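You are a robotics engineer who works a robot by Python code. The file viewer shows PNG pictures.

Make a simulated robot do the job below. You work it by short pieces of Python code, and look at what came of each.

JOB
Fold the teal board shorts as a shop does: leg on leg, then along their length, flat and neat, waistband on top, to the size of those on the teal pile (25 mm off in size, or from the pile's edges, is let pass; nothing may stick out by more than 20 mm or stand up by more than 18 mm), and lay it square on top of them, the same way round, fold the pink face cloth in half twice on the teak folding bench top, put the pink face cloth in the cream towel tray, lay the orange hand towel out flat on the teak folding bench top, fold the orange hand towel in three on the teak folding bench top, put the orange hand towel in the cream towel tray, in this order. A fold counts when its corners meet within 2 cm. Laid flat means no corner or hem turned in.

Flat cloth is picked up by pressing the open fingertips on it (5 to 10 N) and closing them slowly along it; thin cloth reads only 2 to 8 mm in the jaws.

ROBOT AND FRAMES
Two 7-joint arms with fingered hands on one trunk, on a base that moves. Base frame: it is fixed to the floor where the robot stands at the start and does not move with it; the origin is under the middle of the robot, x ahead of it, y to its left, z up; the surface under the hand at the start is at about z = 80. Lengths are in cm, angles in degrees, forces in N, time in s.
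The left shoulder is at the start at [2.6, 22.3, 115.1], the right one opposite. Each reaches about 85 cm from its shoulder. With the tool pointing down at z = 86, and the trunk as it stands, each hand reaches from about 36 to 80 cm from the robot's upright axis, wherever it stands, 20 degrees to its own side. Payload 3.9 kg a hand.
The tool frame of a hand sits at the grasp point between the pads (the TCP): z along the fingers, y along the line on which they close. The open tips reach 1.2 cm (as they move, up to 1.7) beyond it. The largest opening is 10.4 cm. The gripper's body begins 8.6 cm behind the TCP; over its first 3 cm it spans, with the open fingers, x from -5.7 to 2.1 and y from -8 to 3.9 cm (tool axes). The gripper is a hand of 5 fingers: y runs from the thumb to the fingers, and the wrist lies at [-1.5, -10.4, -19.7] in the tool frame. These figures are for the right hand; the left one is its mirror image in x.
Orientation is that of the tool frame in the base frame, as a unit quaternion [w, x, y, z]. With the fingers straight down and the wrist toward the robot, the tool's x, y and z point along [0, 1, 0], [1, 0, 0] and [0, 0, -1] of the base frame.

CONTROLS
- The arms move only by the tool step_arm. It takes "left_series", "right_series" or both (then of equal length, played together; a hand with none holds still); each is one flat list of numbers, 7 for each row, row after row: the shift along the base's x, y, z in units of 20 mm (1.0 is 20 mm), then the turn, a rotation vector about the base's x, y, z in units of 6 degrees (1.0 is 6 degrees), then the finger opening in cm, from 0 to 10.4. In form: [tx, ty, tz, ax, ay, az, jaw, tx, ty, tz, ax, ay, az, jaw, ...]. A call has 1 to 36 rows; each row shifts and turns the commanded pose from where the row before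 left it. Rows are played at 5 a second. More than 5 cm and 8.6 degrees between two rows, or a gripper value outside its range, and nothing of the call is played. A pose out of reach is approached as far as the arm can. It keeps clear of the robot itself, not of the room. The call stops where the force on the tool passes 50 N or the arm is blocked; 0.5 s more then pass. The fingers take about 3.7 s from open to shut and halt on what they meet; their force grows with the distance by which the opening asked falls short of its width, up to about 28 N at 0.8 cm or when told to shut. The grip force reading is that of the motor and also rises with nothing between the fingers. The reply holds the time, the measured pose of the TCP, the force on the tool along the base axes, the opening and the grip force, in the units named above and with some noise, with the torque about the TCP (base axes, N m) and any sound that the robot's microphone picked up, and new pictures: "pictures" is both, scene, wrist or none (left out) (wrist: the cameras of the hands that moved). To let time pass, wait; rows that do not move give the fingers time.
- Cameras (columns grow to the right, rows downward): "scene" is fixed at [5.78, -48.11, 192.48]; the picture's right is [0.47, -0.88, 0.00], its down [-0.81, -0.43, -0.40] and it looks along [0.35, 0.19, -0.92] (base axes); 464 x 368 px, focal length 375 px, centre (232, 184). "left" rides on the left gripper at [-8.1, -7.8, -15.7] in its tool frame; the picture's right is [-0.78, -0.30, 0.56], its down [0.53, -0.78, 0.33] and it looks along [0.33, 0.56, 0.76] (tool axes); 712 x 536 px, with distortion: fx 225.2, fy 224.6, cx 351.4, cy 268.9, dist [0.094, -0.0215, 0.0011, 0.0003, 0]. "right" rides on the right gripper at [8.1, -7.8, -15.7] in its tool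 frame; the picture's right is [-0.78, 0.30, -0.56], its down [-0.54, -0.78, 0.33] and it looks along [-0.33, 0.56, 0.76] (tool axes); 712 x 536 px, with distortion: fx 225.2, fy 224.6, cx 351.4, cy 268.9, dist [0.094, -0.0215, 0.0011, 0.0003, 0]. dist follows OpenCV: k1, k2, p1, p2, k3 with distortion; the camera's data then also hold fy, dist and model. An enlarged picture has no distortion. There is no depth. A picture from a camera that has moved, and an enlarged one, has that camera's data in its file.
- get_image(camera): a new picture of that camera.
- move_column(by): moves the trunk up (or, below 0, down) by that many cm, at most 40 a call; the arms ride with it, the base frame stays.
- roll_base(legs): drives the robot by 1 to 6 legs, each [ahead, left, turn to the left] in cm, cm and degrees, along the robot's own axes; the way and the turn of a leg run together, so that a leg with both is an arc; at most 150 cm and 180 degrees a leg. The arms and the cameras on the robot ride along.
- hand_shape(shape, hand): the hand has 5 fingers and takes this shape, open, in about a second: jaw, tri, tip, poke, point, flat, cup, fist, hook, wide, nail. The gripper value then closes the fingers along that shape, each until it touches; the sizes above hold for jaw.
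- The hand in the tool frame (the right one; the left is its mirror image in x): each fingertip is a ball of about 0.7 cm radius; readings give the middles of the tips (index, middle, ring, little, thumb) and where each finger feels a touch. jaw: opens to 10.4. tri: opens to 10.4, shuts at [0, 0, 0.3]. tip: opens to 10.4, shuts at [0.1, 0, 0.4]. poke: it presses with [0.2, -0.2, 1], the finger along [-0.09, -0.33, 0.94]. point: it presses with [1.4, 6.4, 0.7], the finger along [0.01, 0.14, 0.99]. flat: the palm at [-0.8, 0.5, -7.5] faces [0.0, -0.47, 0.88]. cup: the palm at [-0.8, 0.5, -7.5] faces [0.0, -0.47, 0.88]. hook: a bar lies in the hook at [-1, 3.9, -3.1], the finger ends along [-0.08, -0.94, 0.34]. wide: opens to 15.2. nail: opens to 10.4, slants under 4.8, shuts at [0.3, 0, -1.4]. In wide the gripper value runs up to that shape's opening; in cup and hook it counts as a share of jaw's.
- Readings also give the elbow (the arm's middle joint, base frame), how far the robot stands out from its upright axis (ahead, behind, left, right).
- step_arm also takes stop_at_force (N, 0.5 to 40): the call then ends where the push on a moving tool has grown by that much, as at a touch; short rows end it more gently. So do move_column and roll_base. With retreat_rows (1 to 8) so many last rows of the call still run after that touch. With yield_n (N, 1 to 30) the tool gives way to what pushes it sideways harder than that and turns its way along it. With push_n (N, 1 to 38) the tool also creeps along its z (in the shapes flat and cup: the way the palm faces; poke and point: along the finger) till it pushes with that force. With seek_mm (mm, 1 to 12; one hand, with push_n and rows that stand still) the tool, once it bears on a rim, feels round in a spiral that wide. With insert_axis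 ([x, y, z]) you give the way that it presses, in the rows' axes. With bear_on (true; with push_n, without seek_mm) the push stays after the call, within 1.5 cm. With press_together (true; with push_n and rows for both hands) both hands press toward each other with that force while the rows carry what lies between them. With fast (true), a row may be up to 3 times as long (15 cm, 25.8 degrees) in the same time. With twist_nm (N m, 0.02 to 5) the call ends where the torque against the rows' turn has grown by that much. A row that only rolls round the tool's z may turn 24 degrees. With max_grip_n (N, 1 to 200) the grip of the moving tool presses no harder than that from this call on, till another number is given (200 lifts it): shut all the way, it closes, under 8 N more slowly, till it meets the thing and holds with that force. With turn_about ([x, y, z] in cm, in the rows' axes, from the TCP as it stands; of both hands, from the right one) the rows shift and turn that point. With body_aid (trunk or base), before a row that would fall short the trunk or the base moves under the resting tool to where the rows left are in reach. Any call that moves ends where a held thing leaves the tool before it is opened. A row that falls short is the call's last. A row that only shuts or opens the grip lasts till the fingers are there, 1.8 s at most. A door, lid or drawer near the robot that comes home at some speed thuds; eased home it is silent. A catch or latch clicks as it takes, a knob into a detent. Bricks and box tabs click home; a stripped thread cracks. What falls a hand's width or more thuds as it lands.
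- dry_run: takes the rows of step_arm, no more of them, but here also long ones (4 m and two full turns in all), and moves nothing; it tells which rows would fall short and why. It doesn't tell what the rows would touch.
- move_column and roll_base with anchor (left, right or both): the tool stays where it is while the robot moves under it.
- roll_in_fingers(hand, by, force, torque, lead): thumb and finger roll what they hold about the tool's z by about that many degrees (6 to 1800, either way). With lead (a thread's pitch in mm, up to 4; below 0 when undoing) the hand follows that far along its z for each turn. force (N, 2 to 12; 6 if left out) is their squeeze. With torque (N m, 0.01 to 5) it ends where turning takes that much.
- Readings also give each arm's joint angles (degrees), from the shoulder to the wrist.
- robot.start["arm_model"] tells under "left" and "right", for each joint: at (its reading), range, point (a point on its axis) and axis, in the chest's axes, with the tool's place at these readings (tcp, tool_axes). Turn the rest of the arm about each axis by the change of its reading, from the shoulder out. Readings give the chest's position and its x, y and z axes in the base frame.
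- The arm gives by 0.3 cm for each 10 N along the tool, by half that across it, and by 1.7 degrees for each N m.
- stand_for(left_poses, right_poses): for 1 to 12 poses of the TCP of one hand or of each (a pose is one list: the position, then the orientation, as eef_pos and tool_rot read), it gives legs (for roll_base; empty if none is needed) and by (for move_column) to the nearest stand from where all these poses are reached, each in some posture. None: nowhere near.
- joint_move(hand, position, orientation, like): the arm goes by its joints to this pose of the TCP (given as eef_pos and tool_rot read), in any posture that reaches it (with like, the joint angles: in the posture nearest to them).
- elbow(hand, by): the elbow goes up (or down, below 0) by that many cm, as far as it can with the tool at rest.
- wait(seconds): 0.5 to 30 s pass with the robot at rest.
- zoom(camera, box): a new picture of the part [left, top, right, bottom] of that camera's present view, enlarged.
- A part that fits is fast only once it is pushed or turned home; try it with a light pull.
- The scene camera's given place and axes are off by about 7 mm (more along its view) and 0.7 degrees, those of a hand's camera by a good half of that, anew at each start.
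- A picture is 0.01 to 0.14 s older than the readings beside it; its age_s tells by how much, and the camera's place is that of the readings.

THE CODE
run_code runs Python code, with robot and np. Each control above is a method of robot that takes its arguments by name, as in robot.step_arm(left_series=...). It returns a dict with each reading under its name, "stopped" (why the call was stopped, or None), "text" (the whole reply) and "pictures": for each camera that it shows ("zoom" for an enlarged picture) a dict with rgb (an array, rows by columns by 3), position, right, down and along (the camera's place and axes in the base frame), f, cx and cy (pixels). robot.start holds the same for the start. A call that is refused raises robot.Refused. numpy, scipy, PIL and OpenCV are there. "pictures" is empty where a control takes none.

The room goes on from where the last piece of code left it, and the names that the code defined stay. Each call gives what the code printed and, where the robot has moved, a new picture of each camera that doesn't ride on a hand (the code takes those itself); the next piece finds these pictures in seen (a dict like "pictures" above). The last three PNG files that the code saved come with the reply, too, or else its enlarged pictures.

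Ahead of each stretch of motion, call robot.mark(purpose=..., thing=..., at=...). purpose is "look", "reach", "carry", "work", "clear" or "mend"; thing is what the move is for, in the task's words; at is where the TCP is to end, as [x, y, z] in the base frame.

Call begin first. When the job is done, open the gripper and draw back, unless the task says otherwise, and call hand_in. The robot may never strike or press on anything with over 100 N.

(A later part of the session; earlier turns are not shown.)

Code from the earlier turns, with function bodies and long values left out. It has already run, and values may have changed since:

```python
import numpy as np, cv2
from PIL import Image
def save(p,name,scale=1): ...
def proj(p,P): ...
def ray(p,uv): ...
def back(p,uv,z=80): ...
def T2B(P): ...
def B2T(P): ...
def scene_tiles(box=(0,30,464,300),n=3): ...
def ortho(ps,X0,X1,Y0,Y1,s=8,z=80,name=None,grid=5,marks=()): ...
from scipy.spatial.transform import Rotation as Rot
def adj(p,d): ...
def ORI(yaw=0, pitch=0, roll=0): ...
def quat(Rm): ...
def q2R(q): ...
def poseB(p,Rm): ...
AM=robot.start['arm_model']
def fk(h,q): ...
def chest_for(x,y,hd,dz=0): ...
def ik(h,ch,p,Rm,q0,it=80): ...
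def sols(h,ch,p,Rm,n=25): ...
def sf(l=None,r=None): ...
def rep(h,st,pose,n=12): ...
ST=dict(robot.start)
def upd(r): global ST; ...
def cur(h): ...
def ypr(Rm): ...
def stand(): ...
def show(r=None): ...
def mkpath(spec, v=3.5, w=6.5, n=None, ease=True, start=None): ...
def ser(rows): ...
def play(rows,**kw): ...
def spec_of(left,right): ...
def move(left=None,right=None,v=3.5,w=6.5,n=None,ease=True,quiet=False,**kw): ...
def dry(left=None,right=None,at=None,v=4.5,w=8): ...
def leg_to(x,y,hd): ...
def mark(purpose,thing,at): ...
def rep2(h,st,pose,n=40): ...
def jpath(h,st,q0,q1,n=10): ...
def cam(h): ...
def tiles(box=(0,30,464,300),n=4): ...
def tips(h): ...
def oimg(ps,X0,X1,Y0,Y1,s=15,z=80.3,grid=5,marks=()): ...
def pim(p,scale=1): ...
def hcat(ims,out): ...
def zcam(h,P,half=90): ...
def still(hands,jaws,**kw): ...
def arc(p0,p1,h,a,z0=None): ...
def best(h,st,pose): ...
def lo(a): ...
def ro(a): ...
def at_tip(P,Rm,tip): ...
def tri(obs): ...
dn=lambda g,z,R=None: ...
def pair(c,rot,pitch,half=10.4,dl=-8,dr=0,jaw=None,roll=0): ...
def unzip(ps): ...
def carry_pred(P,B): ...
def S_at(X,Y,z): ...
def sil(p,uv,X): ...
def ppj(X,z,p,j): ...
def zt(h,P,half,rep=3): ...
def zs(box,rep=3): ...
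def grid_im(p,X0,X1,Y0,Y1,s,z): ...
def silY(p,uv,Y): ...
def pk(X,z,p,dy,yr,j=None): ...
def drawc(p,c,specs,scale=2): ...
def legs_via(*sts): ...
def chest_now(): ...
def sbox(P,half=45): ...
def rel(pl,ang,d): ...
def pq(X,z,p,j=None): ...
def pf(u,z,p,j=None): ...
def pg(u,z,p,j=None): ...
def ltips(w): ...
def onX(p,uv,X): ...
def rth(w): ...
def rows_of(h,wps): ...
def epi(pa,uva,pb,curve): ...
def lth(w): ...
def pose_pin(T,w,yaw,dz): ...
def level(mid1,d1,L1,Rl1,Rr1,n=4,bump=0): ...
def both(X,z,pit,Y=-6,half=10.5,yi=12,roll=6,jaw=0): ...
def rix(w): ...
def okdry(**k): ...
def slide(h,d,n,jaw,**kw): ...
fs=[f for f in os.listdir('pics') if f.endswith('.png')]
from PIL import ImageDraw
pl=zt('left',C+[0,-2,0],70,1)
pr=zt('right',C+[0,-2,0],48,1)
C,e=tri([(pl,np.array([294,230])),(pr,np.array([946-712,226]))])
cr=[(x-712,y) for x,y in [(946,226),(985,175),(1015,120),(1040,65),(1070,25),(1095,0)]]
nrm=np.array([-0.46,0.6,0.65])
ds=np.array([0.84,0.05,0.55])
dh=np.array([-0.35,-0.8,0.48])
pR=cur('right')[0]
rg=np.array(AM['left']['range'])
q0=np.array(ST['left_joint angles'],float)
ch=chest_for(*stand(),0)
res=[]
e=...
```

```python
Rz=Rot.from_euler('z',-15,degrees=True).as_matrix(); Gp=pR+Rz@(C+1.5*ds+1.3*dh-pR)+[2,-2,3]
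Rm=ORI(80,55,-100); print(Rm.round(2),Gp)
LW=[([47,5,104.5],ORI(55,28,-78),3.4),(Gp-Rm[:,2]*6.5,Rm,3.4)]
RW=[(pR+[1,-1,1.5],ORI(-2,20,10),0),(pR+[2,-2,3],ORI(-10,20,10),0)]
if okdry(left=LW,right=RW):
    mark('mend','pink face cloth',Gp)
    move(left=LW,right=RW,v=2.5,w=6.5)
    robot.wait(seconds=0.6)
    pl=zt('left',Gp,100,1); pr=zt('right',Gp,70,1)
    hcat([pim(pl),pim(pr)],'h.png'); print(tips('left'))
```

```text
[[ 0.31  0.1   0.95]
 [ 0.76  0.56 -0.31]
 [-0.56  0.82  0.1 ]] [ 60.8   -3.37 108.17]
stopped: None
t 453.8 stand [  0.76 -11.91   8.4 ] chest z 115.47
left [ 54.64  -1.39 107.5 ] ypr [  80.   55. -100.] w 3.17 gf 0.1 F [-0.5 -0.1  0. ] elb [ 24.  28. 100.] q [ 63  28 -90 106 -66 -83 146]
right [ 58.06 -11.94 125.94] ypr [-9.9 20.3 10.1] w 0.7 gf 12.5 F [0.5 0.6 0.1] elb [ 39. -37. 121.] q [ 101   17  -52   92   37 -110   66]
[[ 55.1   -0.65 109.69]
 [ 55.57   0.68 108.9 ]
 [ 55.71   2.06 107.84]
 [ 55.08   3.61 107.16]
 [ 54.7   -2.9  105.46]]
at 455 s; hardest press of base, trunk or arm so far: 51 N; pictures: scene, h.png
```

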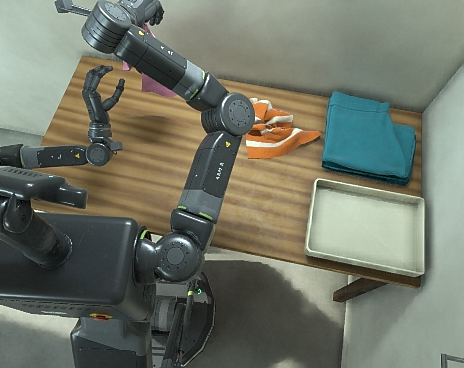

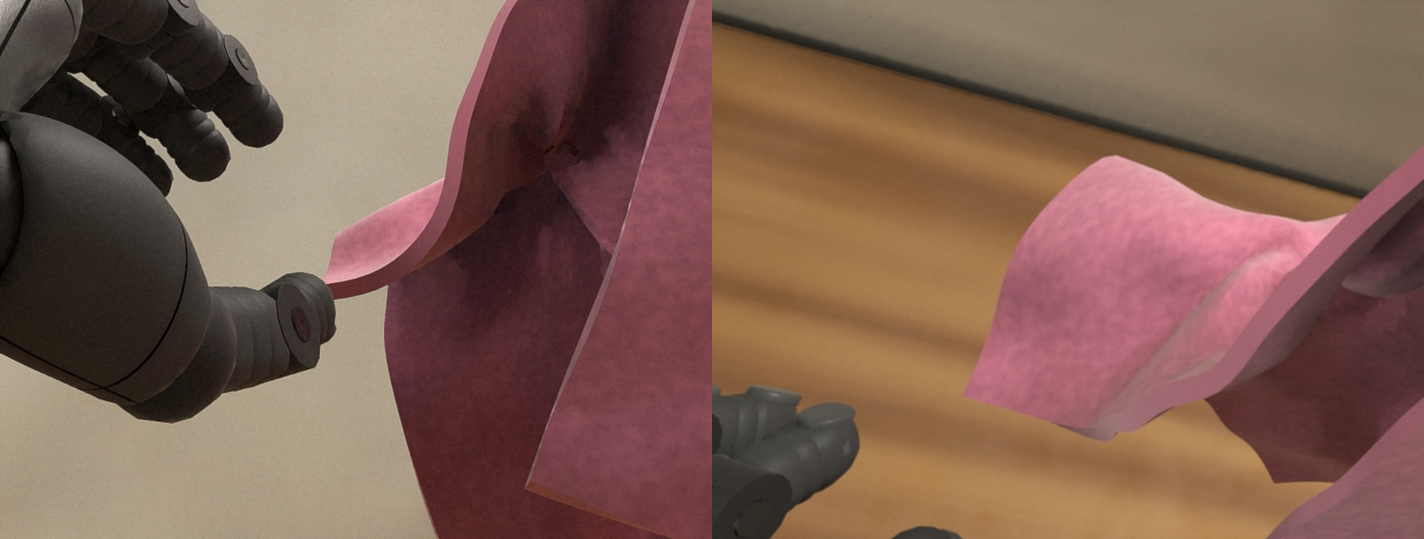

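```python
C,e=tri([(pl,np.array([322,288])),(pr,np.array([965-712,396]))]); print(C,e)
cr=[(x-712,y) for x,y in [(965,396),(1020,411),(1075,427),(1110,425),(1140,395),(1195,378),(1240,315)]]
for uv in [(345,282),(375,272),(405,252),(432,215),(446,170)]: print('held',uv,epi(pl,uv,pr,cr)[:2])
cr=[(x-712,y) for x,y in [(965,396),(990,340),(1003,280),(1025,230),(1065,188),(1110,156)]]
for uv in [(329,265),(335,238),(365,215),(400,197)]: print('side',uv,epi(pl,uv,pr,cr)[:2])
```

```text
[ 58.06  -2.69 107.09] [1.6, 2.3]
held (345, 282) (array([ 57.91,  -3.29, 107.35]), [0.6, 0.8])
held (375, 272) (array([ 57.7 ,  -4.04, 107.72]), [0.1, 0.0])
held (405, 252) (array([ 57.42,  -4.73, 108.32]), [0.5, 0.6])
held (432, 215) (array([ 57.08,  -5.24, 109.29]), [0.2, 0.2])
held (446, 170) (array([ 56.71,  -5.42, 110.39]), [0.2, 0.2])
side (329, 265) (array([ 58.63,  -2.66, 107.81]), [0.1, 0.2])
side (335, 238) (array([ 58.47,  -2.7 , 108.53]), [0.0, 0.1])
side (365, 215) (array([ 61.76,  -2.82, 110.08]), [0.0, 0.2])
side (400, 197) (array([ 62.31,  -3.58, 110.99]), [3.8, 5.7])
at 455 s; hardest press of base, trunk or arm so far: 51 N; pictures: none, as the robot has not moved
```

```python
G=np.array([58.8,-3.6,108.55])
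move(left=[(G,Rm,3.0)],n=5,quiet=True)
r=still(['left'],[2.4,1.8,1.2,0.6,0,0,0],max_grip_n=11); show(r)
pl=zt('left',G,80,1); pr=zt('right',G,55,1); hcat([pim(pl),pim(pr)],'h.png')
```

```text
stopped: None
t 461.2 stand [  0.76 -11.91   8.4 ] chest z 115.48
left [ 58.75  -3.58 108.55] ypr [  80.   55. -100.] w 0.0 gf 11.0 F [-1.3 -0.2 -0.1] elb [ 26.  25. 101.] q [ 66  22 -88  97 -63 -80 147]
right [ 58.07 -11.97 125.93] ypr [-9.9 20.3 10.1] w 0.7 gf 11.8 F [ 0.6  0.6 -0.4] elb [ 39. -37. 121.] q [ 101   17  -52   92   37 -110   66]
at 462 s; hardest press of base, trunk or arm so far: 51 N; pictures: scene, h.png
```

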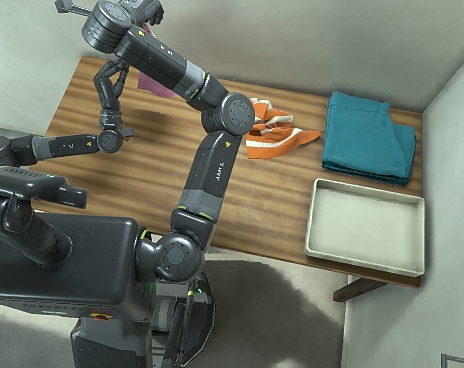

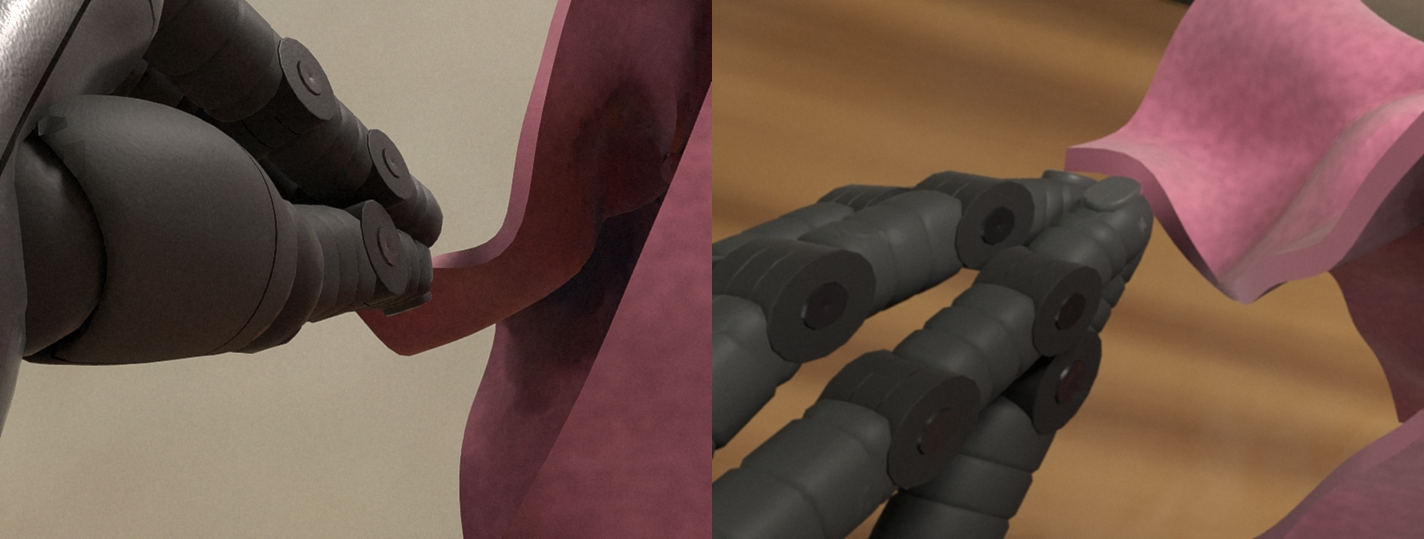

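```python
mark('mend','pink face cloth',G)
r=still(['left'],[1.0,2.0,3.0,3.8,3.8,3.8]); robot.wait(seconds=0.5)
pl=zt('left',G,80,1); pr=zt('right',G,55,1); hcat([pim(pl),pim(pr)],'h.png'); print(tips('left'))
```

```text
[[ 59.18  -2.73 111.02]
 [ 59.72  -1.39 110.1 ]
 [ 59.96   0.08 109.11]
 [ 59.21   1.74 108.34]
 [ 58.81  -5.09 106.3 ]]
at 466 s; hardest press of base, trunk or arm so far: 51 N; pictures: scene, h.png
```

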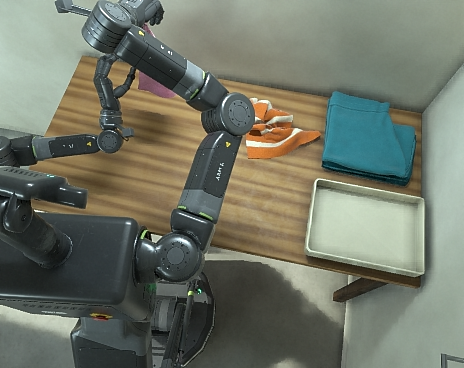

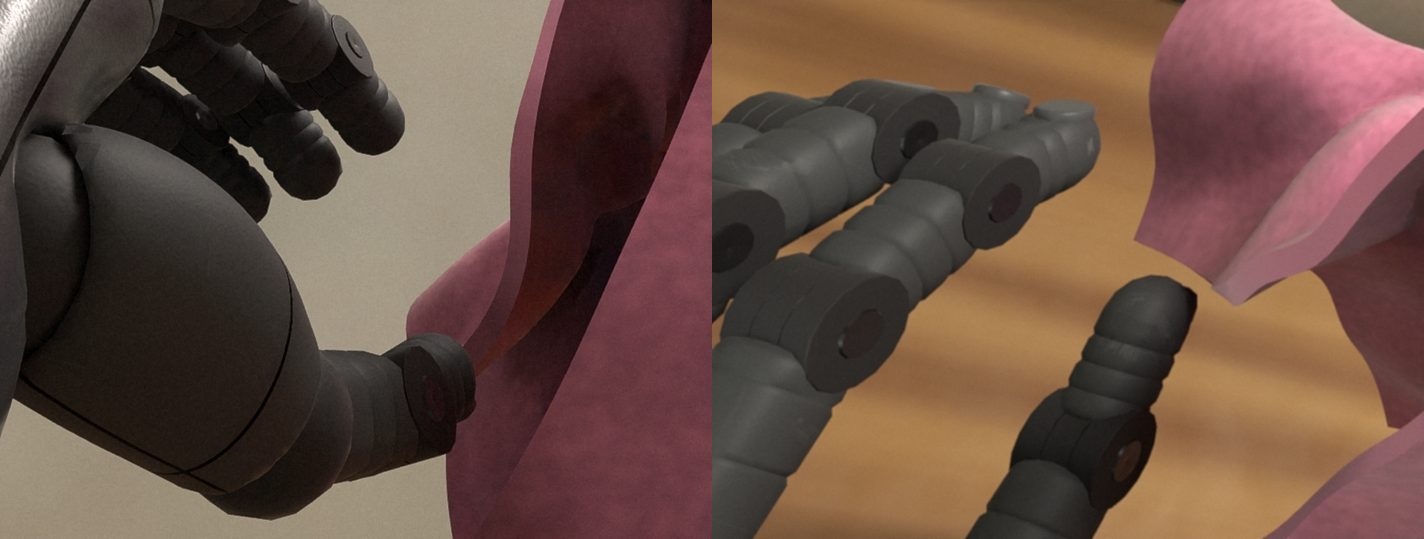

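```python
cr=[(x-712,y) for x,y in [(1135,240),(1175,261),(1212,283),(1240,262),(1280,245),(1310,228),(1350,170),(1400,115)]]
for uv in [(480,335),(500,300),(510,240),(510,170),(520,100)]: print('held',uv,epi(pl,uv,pr,cr)[:2])
cr=[(x-712,y) for x,y in [(1135,240),(1150,195),(1155,140),(1149,85),(1160,40),(1186,0)]]
for uv in [(407,335),(408,312),(440,280),(480,245)]: print('side',uv,epi(pl,uv,pr,cr)[:2])
o=B2T(pr['position']); d=B2T(ray(pr,np.array([1135-712,240]))[0]); d/=np.linalg.norm(d)
for s in (35,36,37,38,39): q=o+d*s; print(q.round(1),proj(pl,T2B(q)).round(),np.linalg.norm(q-cur('right')[0]).round(1))
p=sbox(G,30); pw=zt('left',G,330,1); hcat([pim(p,1.6),pim(pw)],'s.png')
```

```text
held (480, 335) (array([ 59.52,  -5.81, 107.97]), [0.1, 0.2])
held (500, 300) (array([ 59.14,  -6.1 , 108.61]), [0.3, 0.4])
held (510, 240) (array([ 58.74,  -6.14, 109.64]), [0.1, 0.2])
held (510, 170) (array([ 58.2 ,  -5.97, 110.79]), [0.3, 0.4])
held (520, 100) (array([ 57.67,  -5.98, 111.96]), [0.3, 0.4])
side (407, 335) (array([ 62.78,  -3.68, 108.11]), [2.0, 2.4])
side (408, 312) (array([ 62.52,  -3.68, 108.57]), [3.0, 3.7])
side (440, 280) (array([ 63.86,  -3.79, 109.65]), [1.8, 2.4])
side (480, 245) (array([ 63.42,  -4.22, 110.53]), [19.5, 25.6])
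[ 60.2  -4.6 107.1] [415. 372.] 20.3
[ 60.7  -4.6 106.2] [409. 423.] 21.2
[ 61.1  -4.6 105.3] [402. 473.] 22.1
[ 61.5  -4.6 104.4] [396. 524.] 23.0
[ 61.9  -4.6 103.5] [389. 574.] 23.9
at 466 s; hardest press of base, trunk or arm so far: 51 N; pictures: s.png
```

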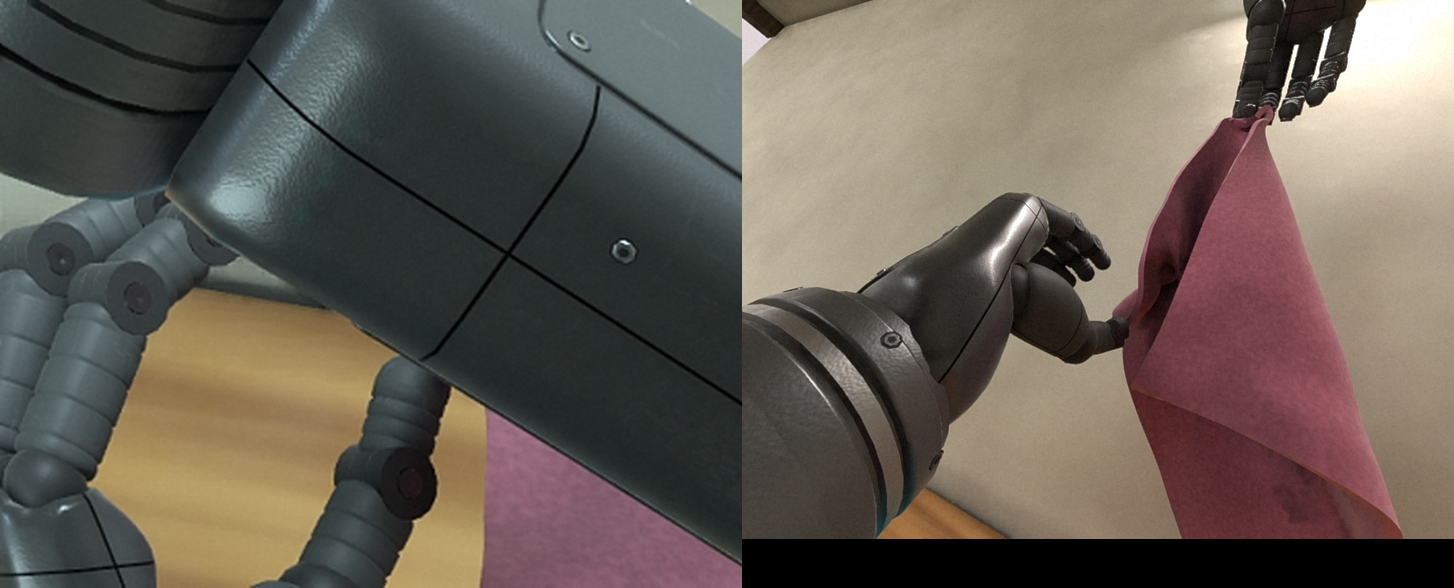

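```python
pR=cur('right')[0]
for yr,yl in ((-35,90),(-30,90),(-30,85),(-25,85)):
    Rz=Rot.from_euler('z',yr+10,degrees=True).as_matrix()
    pR1=pR+[1,-3,-1]; C1=pR1+Rz@(np.array([60.3,-4.6,106.9])-pR)
    Rm=ORI(yl,55,-100); G=C1+Rz@np.array([0.85,-0.2,1.5])
    LW=[(G-Rm[:,2]*4.5,Rm,4.4)]; RW=[(pR1,ORI(yr,20,16),0)]
    if okdry(left=LW,right=RW) and okdry(left=LW+[(G,Rm)]):
        print(yr,yl,G,(Rz@np.array([-0.55,0.73,0.41]))@Rm); break
```

```text
-35 90 [ 64.89  -9.77 107.4 ] [ 0.46  0.85 -0.27]
at 466 s; hardest press of base, trunk or arm so far: 51 N; pictures: scene
```

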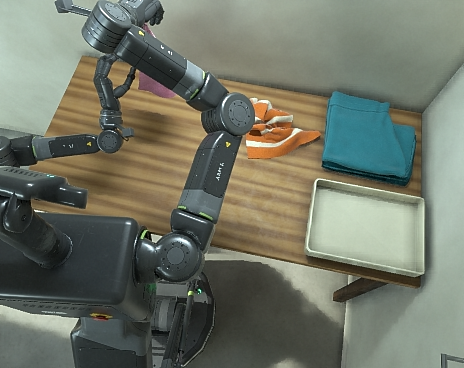

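```python
move(left=[(G-Rm[:,2]*6,Rm,4.4)],right=RW,v=1.6,w=4)
robot.wait(seconds=1.0)
pl=zt('left',G,80,1); pr=zt('right',G,55,1); hcat([pim(pl),pim(pr)],'h.png'); print(tips('left'))
```

```text
stopped: stopped in row 8 (right hand): the held thing left the tool; the commanded pose is now the measured one
t 467.9 stand [  0.76 -11.91   8.4 ] chest z 115.59
left [ 59.02  -8.99 106.79] ypr [ 89.6  55.  -99.7] w 4.35 gf 0.1 F [-0.8  0.2  0.1] elb [28. 17. 99.] q [ 62   8 -88  86 -65 -90 139]
right [ 59.11 -15.01 124.92] ypr [-35.1  19.8  16.3] w 0.38 gf 0.0 F [0.4 0.1 0.1] elb [ 38. -38. 125.] q [ 110   19  -70   89   42 -115   92]
[[ 59.28  -7.87 109.57]
 [ 59.62  -6.5  108.46]
 [ 59.53  -5.12 107.62]
 [ 58.58  -3.66 106.82]
 [ 59.32 -10.67 104.43]]
at 469 s; hardest press of base, trunk or arm so far: 51 N; pictures: scene, h.png
```

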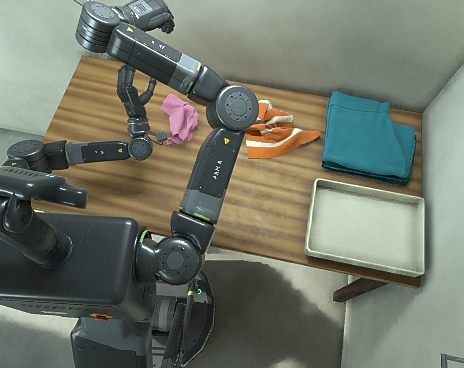

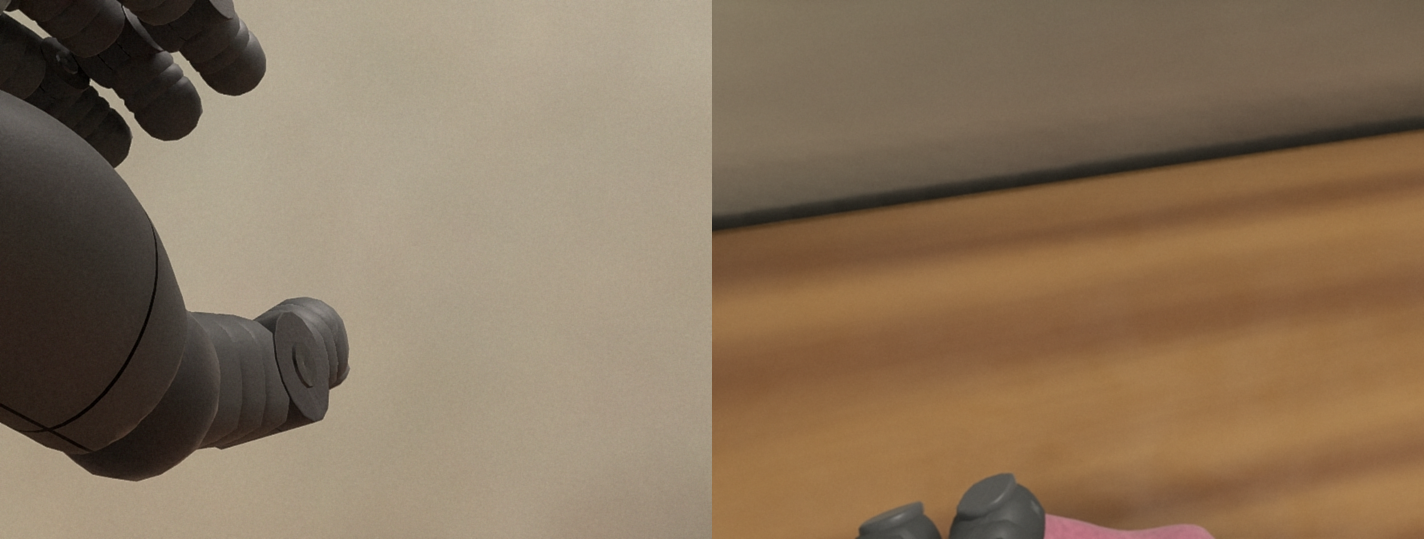

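```python
p=sbox([59,-16,82],32); pr=zt('right',[59,-16,82],70,1); pl=zt('left',[59,-16,82],200,1)
hcat([pim(p,2),oimg([p],44,74,-31,-1,s=24,z=81,grid=4)],'s.png'); hcat([pim(pl),pim(pr)],'h.png')
```

```text
at 469 s; hardest press of base, trunk or arm so far: 51 N; pictures: s.png, h.png
```

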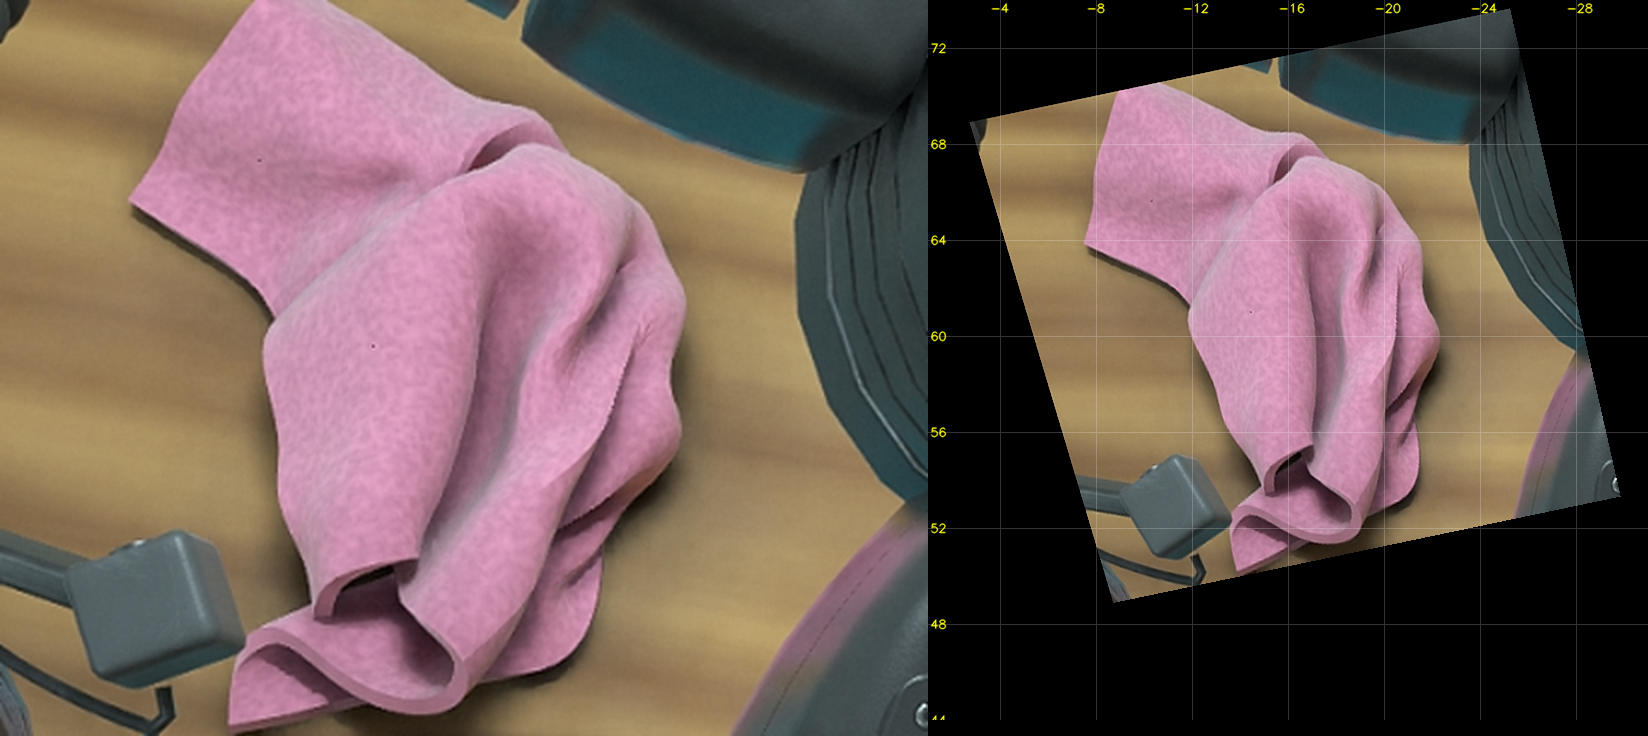

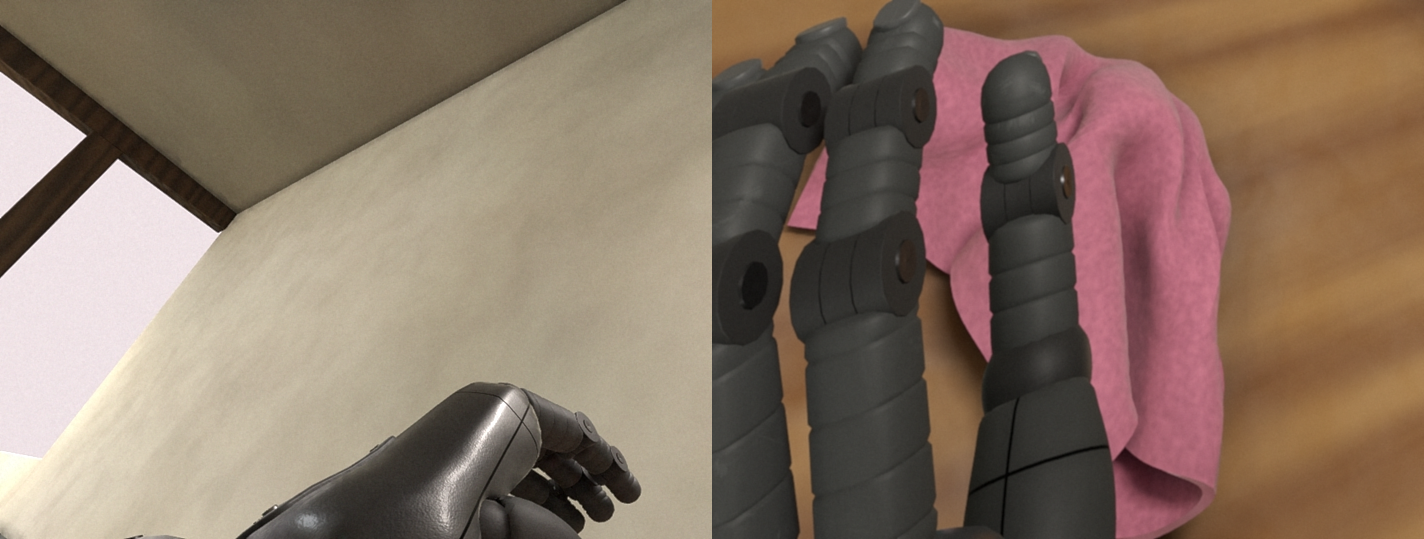

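```python
fs2=[f for f in fs if f.split('_')[0].isdigit() and 744<=int(f.split('_')[0])<=782 and 'zoom' in f]; print(fs2)
sh=Image.new('RGB',(5*330,4*250))
for i,f in enumerate(fs2[:20]):
    t=Image.open('pics/'+f).convert('RGB').resize((330,250)); ImageDraw.Draw(t).text((3,3),f,fill=(255,255,0)); sh.paste(t,((i%5)*330,(i//5)*250))
sh.save('s.png')
```

```text
['749_zoom.png', '751_zoom.png', '754_zoom.png', '755_zoom.png', '756_zoom.png', '757_zoom.png', '758_zoom.png', '759_zoom.png', '764_zoom.png', '766_zoom.png', '769_zoom.png', '770_zoom.png', '771_zoom.png', '772_zoom.png', '773_zoom.png', '774_zoom.png', '781_zoom.png']
at 469 s; hardest press of base, trunk or arm so far: 51 N; pictures: s.png
```

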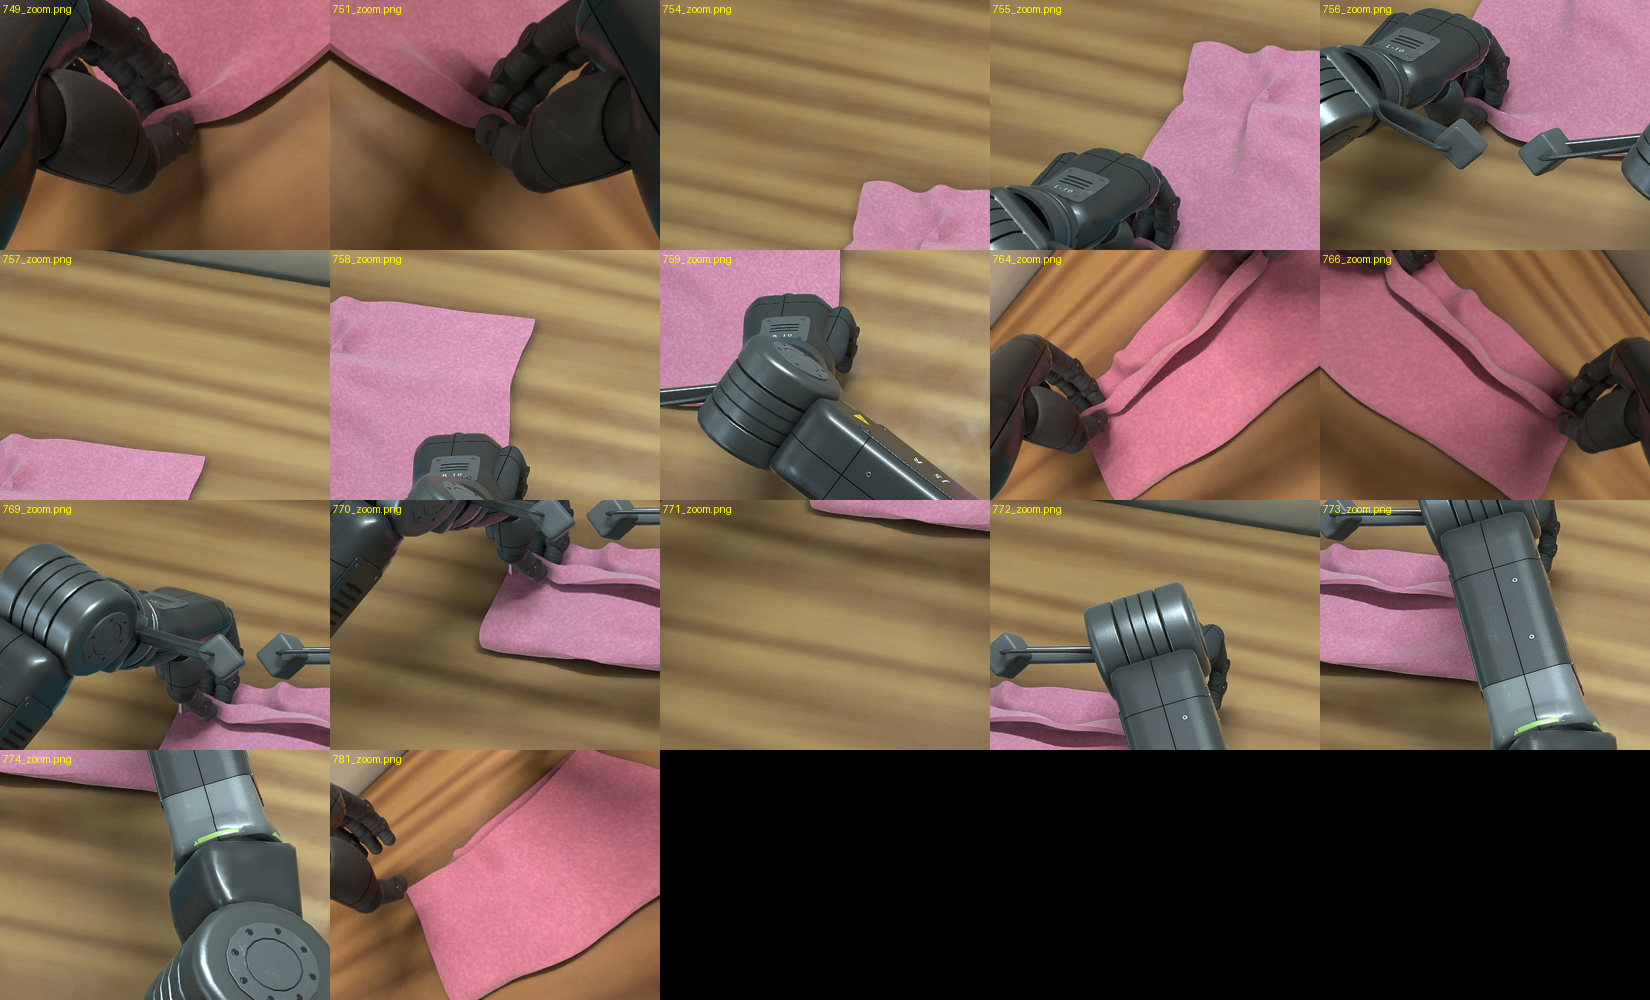

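```python
LW=[([54,1,103],ORI(45,28,-55),3.6),([60,-3,92],ORI(-24,6,0),3.4)]
RW=[([54,-26,114],ORI(-3,15,8),2.5),([47,-23,94],ORI(18,12,0),3.4)]
if okdry(left=LW,right=RW):
    mark('mend','pink face cloth',LW[-1][0])
    move(left=LW,right=RW,v=3.2,w=7.5)
    pl=zt('left',[60,-12,82],140,1); pr=zt('right',[56,-15,82],110,1); hcat([pim(pl),pim(pr)],'h.png')
    p=sbox([58,-14,82],32); hcat([pim(p,2),oimg([p],44,74,-29,1,s=24,z=80.5,grid=4)],'s.png')
```

```text
stopped: None
t 473.7 stand [  0.76 -11.91   8.4 ] chest z 115.63
left [59.97 -3.04 91.98] ypr [-23.9   5.9  -0.1] w 3.62 gf 0.1 F [-0.6 -0.3 -0.1] elb [ 29.  26. 115.] q [ 92  24 -97  84  63 -46  41]
right [ 47.03 -22.94  94.01] ypr [18.  12.2  0.2] w 3.39 gf 0.0 F [ 0.6 -0.1  0.1] elb [ 28. -59. 113.] q [ 85  61 -91 136  34 -70  76]
at 474 s; hardest press of base, trunk or arm so far: 51 N; pictures: scene, h.png, s.png
```

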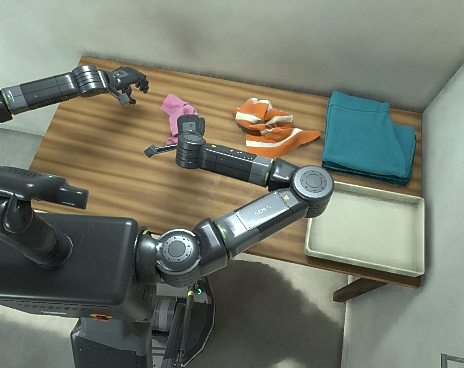

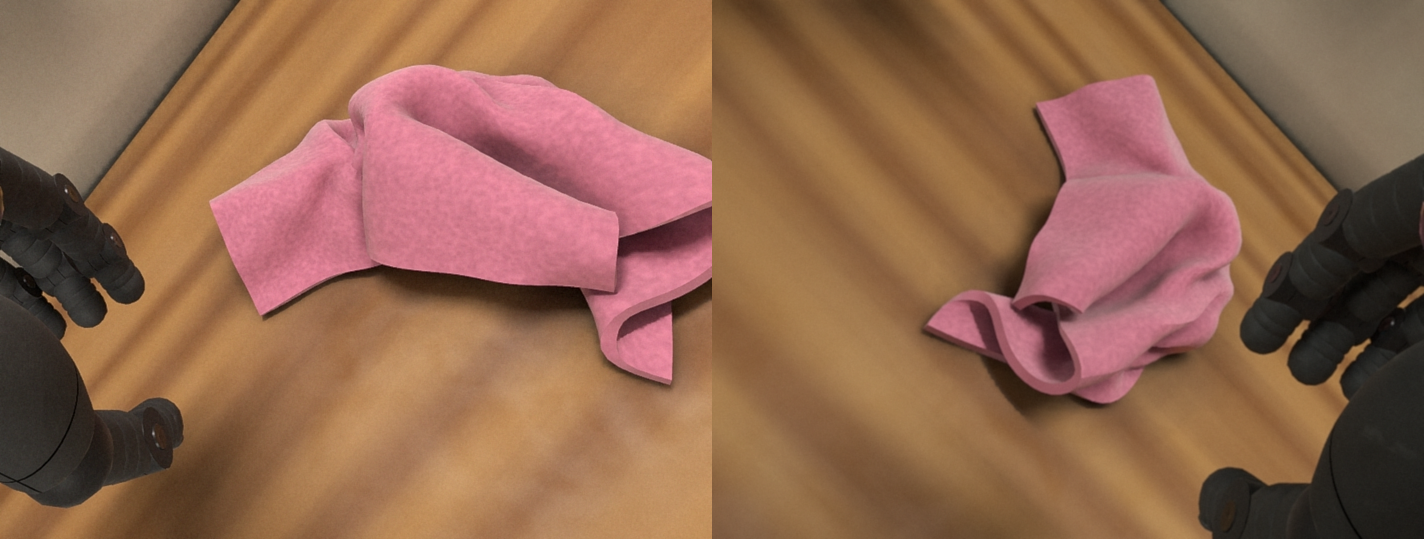

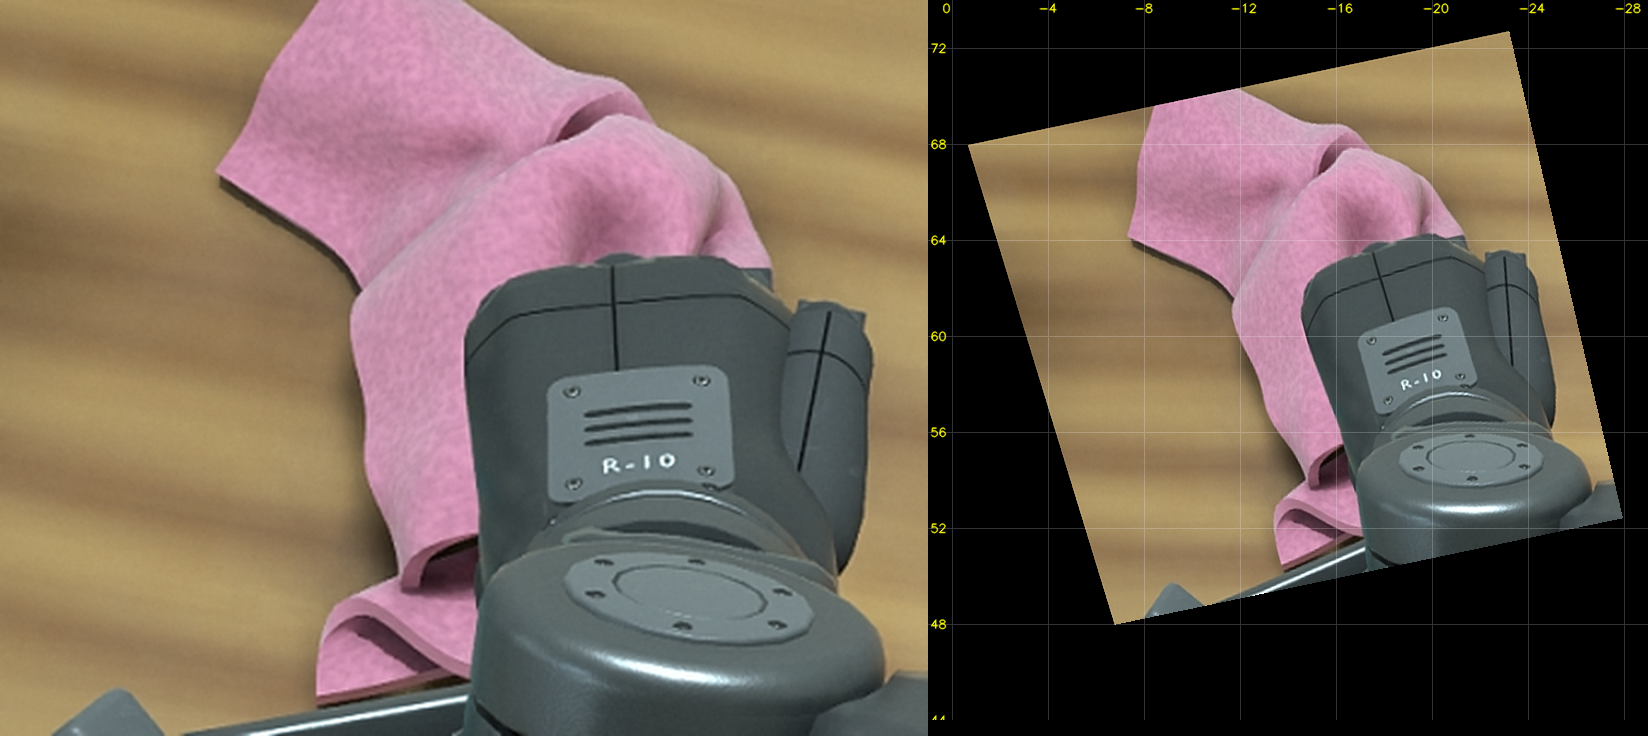

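```python
C,e=tri([(pl,np.array([262,315])),(pr,np.array([1036-712,103])),(p,np.array([217/2,172/2]))]); print(C,e)
print(tri([(pl,np.array([210,203])),(pr,np.array([1150-712,75]))]))
nn=np.array([0.9,-0.43,0]); ee=np.array([-0.43,-0.9,0])
Rm=ORI(-25.5,0,0); G=np.array([64.0,-7.45,81.7])+1.5*ee+(2.45-0.75)*nn
LW=[(G+[0,0,3],Rm,3.3),(G,Rm,3.3)]
if okdry(left=LW):
    mark('mend','pink face cloth',G)
    move(left=LW,v=2.6,quiet=True); print(tips('left'))
    still(['left'],[3.3]*3,push_n=6)
    r=still(['left'],list(np.linspace(3.3,0,8)[1:])+[0],push_n=6,max_grip_n=14); show(r)
    pl=zt('left',G,80,1); pr=zt('right',G,40,1); hcat([pim(pl),pim(pr)],'h.png')
```

```text
[63.81 -7.41 80.9 ] [1.7, 1.7, 2.4]
(array([ 67.57, -10.19,  84.78]), [0.3, 0.2])
[[ 66.71 -11.13  81.5 ]
 [ 67.57  -9.65  81.47]
 [ 68.25  -8.08  81.78]
 [ 69.06  -6.93  83.1 ]
 [ 62.66  -8.57  81.58]]
stopped: None
t 478.9 stand [  0.75 -11.9    8.4 ] chest z 115.55
left [65.   -9.63 81.63] ypr [-25.6   0.5   0.2] w 1.28 gf 13.8 F [-0.3 -0.1  6. ] elb [ 32.  14. 108.] q [ 82   1 -97  49  72 -41  22]
right [ 47.   -22.98  94.  ] ypr [17.9 12.3  0.2] w 3.39 gf 0.1 F [ 0.5 -0.1  0. ] elb [ 28. -58. 113.] q [ 85  61 -91 136  34 -70  76]
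at 479 s; hardest press of base, trunk or arm so far: 51 N; pictures: scene, h.png
```

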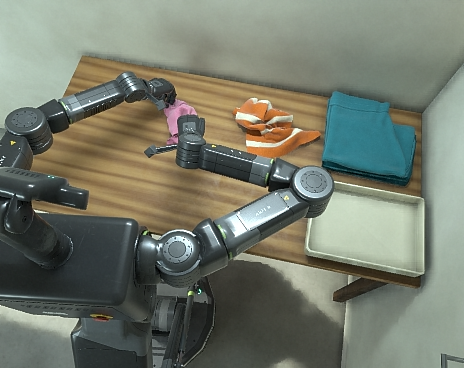

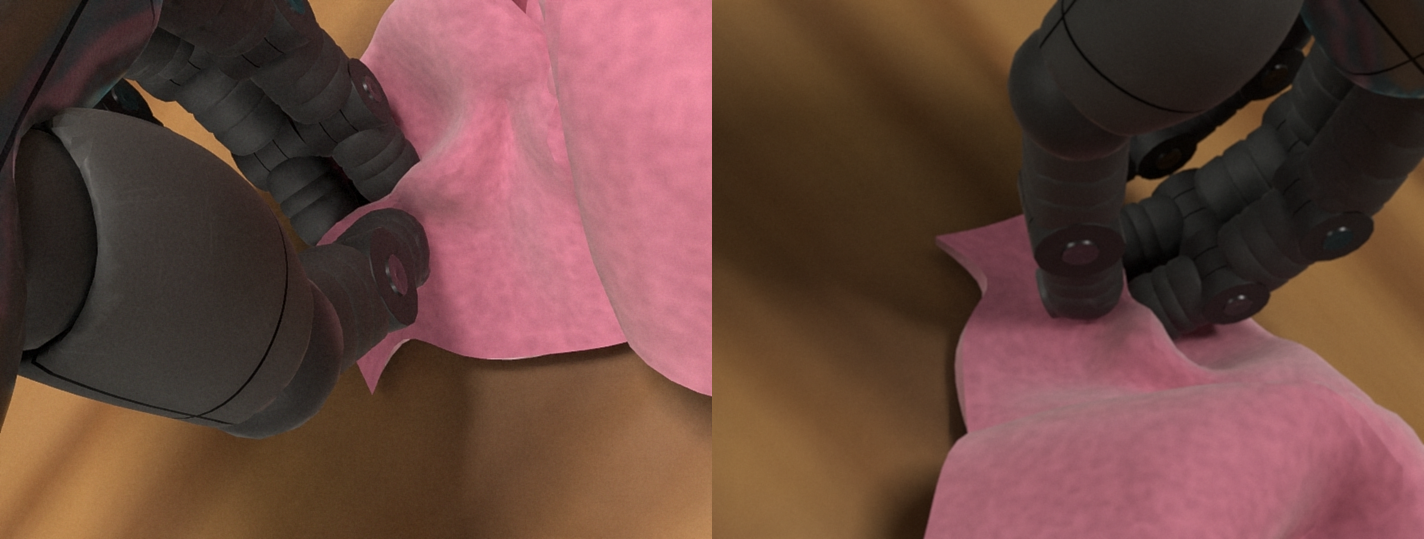

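```python
LW=[([63,-7,95],ORI(-20,8,-3),0),([58,-2,122],ORI(-5,20,-10),0)]
RW=[([46,-25,97],ORI(0,9,22),3.4),([46.5,-21,102],ORI(-32,3,55),3.4)]
if okdry(left=LW,right=RW):
    mark('mend','pink face cloth',LW[-1][0])
    move(left=LW,right=RW,v=3.2,w=7)
    pl=zt('left',[58,-4,104],150,1); pr=zt('right',[58,-4,102],210,1)
    hcat([pim(pl),pim(pr)],'h.png'); p=sbox([58,-3,104],50); hcat([pim(p,1.6)],'s.png')
```

```text
rows 10 right hand would fall short: row 8, 9, 10 (row 8: joint 4 at its end (1 is at the shoulder); short by 0.9 cm and 5.0 degrees; the last pose is in reach with the trunk moved by 5.0 cm; with body_aid the robot looks for a place from which the rows are in reach)
at 479 s; hardest press of base, trunk or arm so far: 51 N; pictures: scene
```

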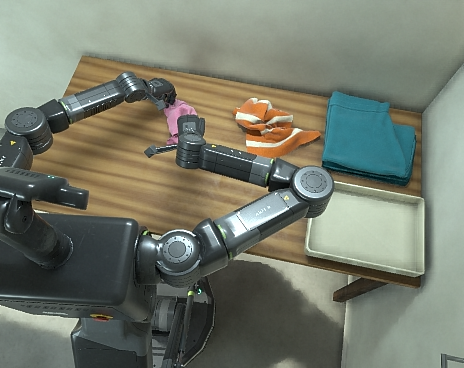

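```python
LW=[([63,-7,95],ORI(-20,8,-3),0),([60,1,122],ORI(-5,20,-10),0)]
RW=[([48,-23,97],ORI(2,9,22),3.4),([49.5,-17,101],ORI(-28,3,55),3.4)]
if okdry(left=LW,right=RW):
    mark('mend','pink face cloth',LW[-1][0])
    move(left=LW,right=RW,v=3.2,w=7)
    pl=zt('left',[60,-1,104],150,1); pr=zt('right',[60,-1,102],210,1)
    hcat([pim(pl),pim(pr)],'h.png'); p=sbox([60,0,104],50); hcat([pim(p,1.6)],'s.png')
```

```text
stopped: None
t 482.4 stand [  0.76 -11.91   8.4 ] chest z 115.6
left [ 59.9    1.16 121.61] ypr [ -5.1  19.3 -10.3] w 0.99 gf 14.2 F [-0.7 -0.1 -0.6] elb [ 25.  29. 126.] q [113  30 -82  87  72 -63  52]
right [ 49.51 -16.98 101.05] ypr [-28.    3.   54.8] w 3.39 gf 0.0 F [ 0.5 -0.2 -0.2] elb [ 29. -57. 109.] q [ 72  56 -78 138  16 -74 141]
at 484 s; hardest press of base, trunk or arm so far: 51 N; pictures: scene, h.png, s.png
```

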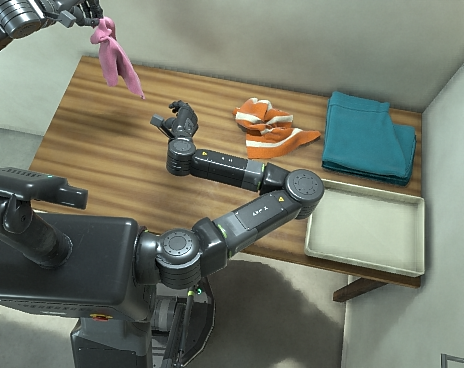

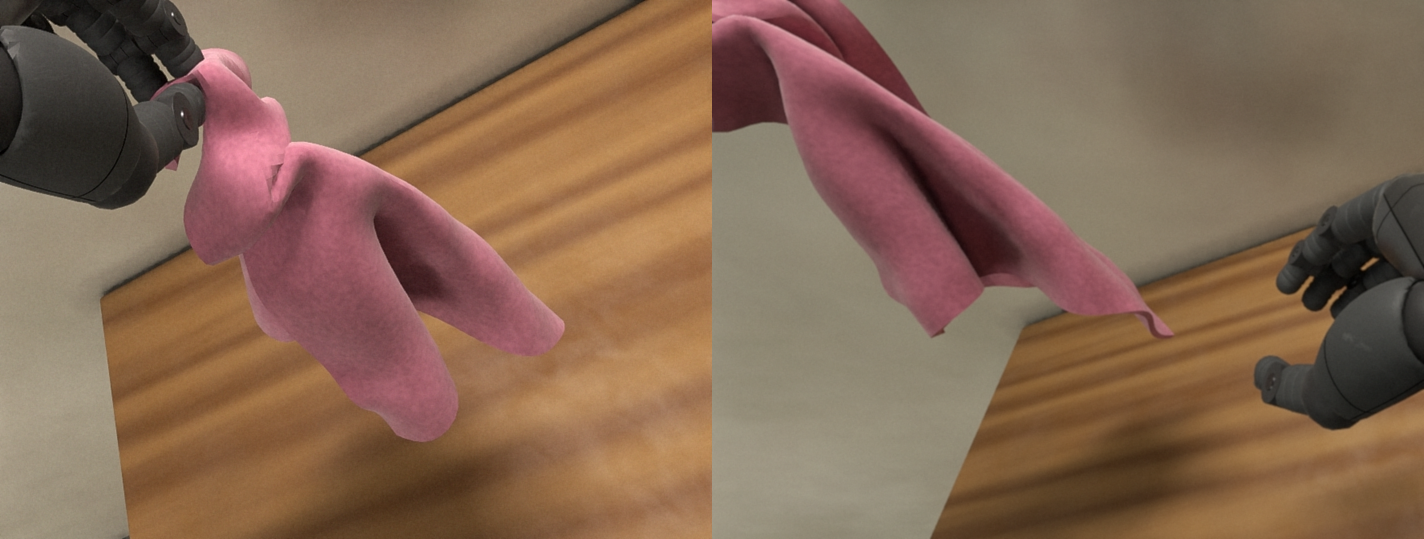

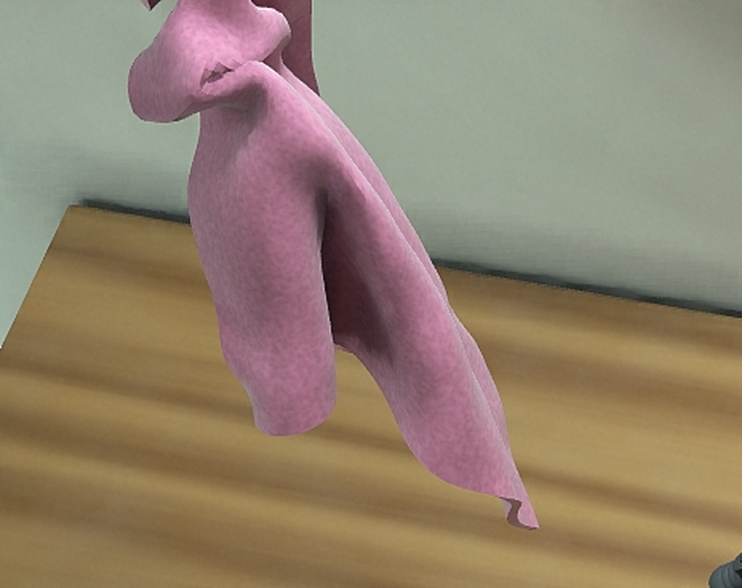

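```python
print('NL?',tri([(pr,np.array([932-712,337])),(p,np.array([260/1.6,430/1.6]))]),tri([(pr,np.array([932-712,337])),(pl,np.array([400,436]))]))
print('lobe end',tri([(pr,np.array([982-712,290])),(p,np.array([335/1.6,410/1.6]))]))
print('bottom',tri([(pr,np.array([1171-712,335])),(p,np.array([538/1.6,528/1.6]))]))
Cq=tri([(pr,np.array([932-712,337])),(p,np.array([260/1.6,430/1.6]))])[0]
pr=zt('right',Cq+[0,0,2],70,1); pl=zt('left',Cq+[0,0,1],60,1); p=sbox(Cq,18)
hcat([pim(pl),pim(pr)],'h.png'); hcat([pim(p,1.6)],'s.png')
```

```text
NL? (array([ 52.79,   0.34, 105.18]), [1.1, 0.8]) (array([ 53.57,   1.26, 104.65]), [3.4, 4.4])
lobe end (array([ 53.96,  -2.63, 105.91]), [3.0, 2.3])
bottom (array([57.71, -6.75, 94.31]), [3.0, 3.1])
at 487 s; hardest press of base, trunk or arm so far: 51 N; pictures: h.png, s.png
```

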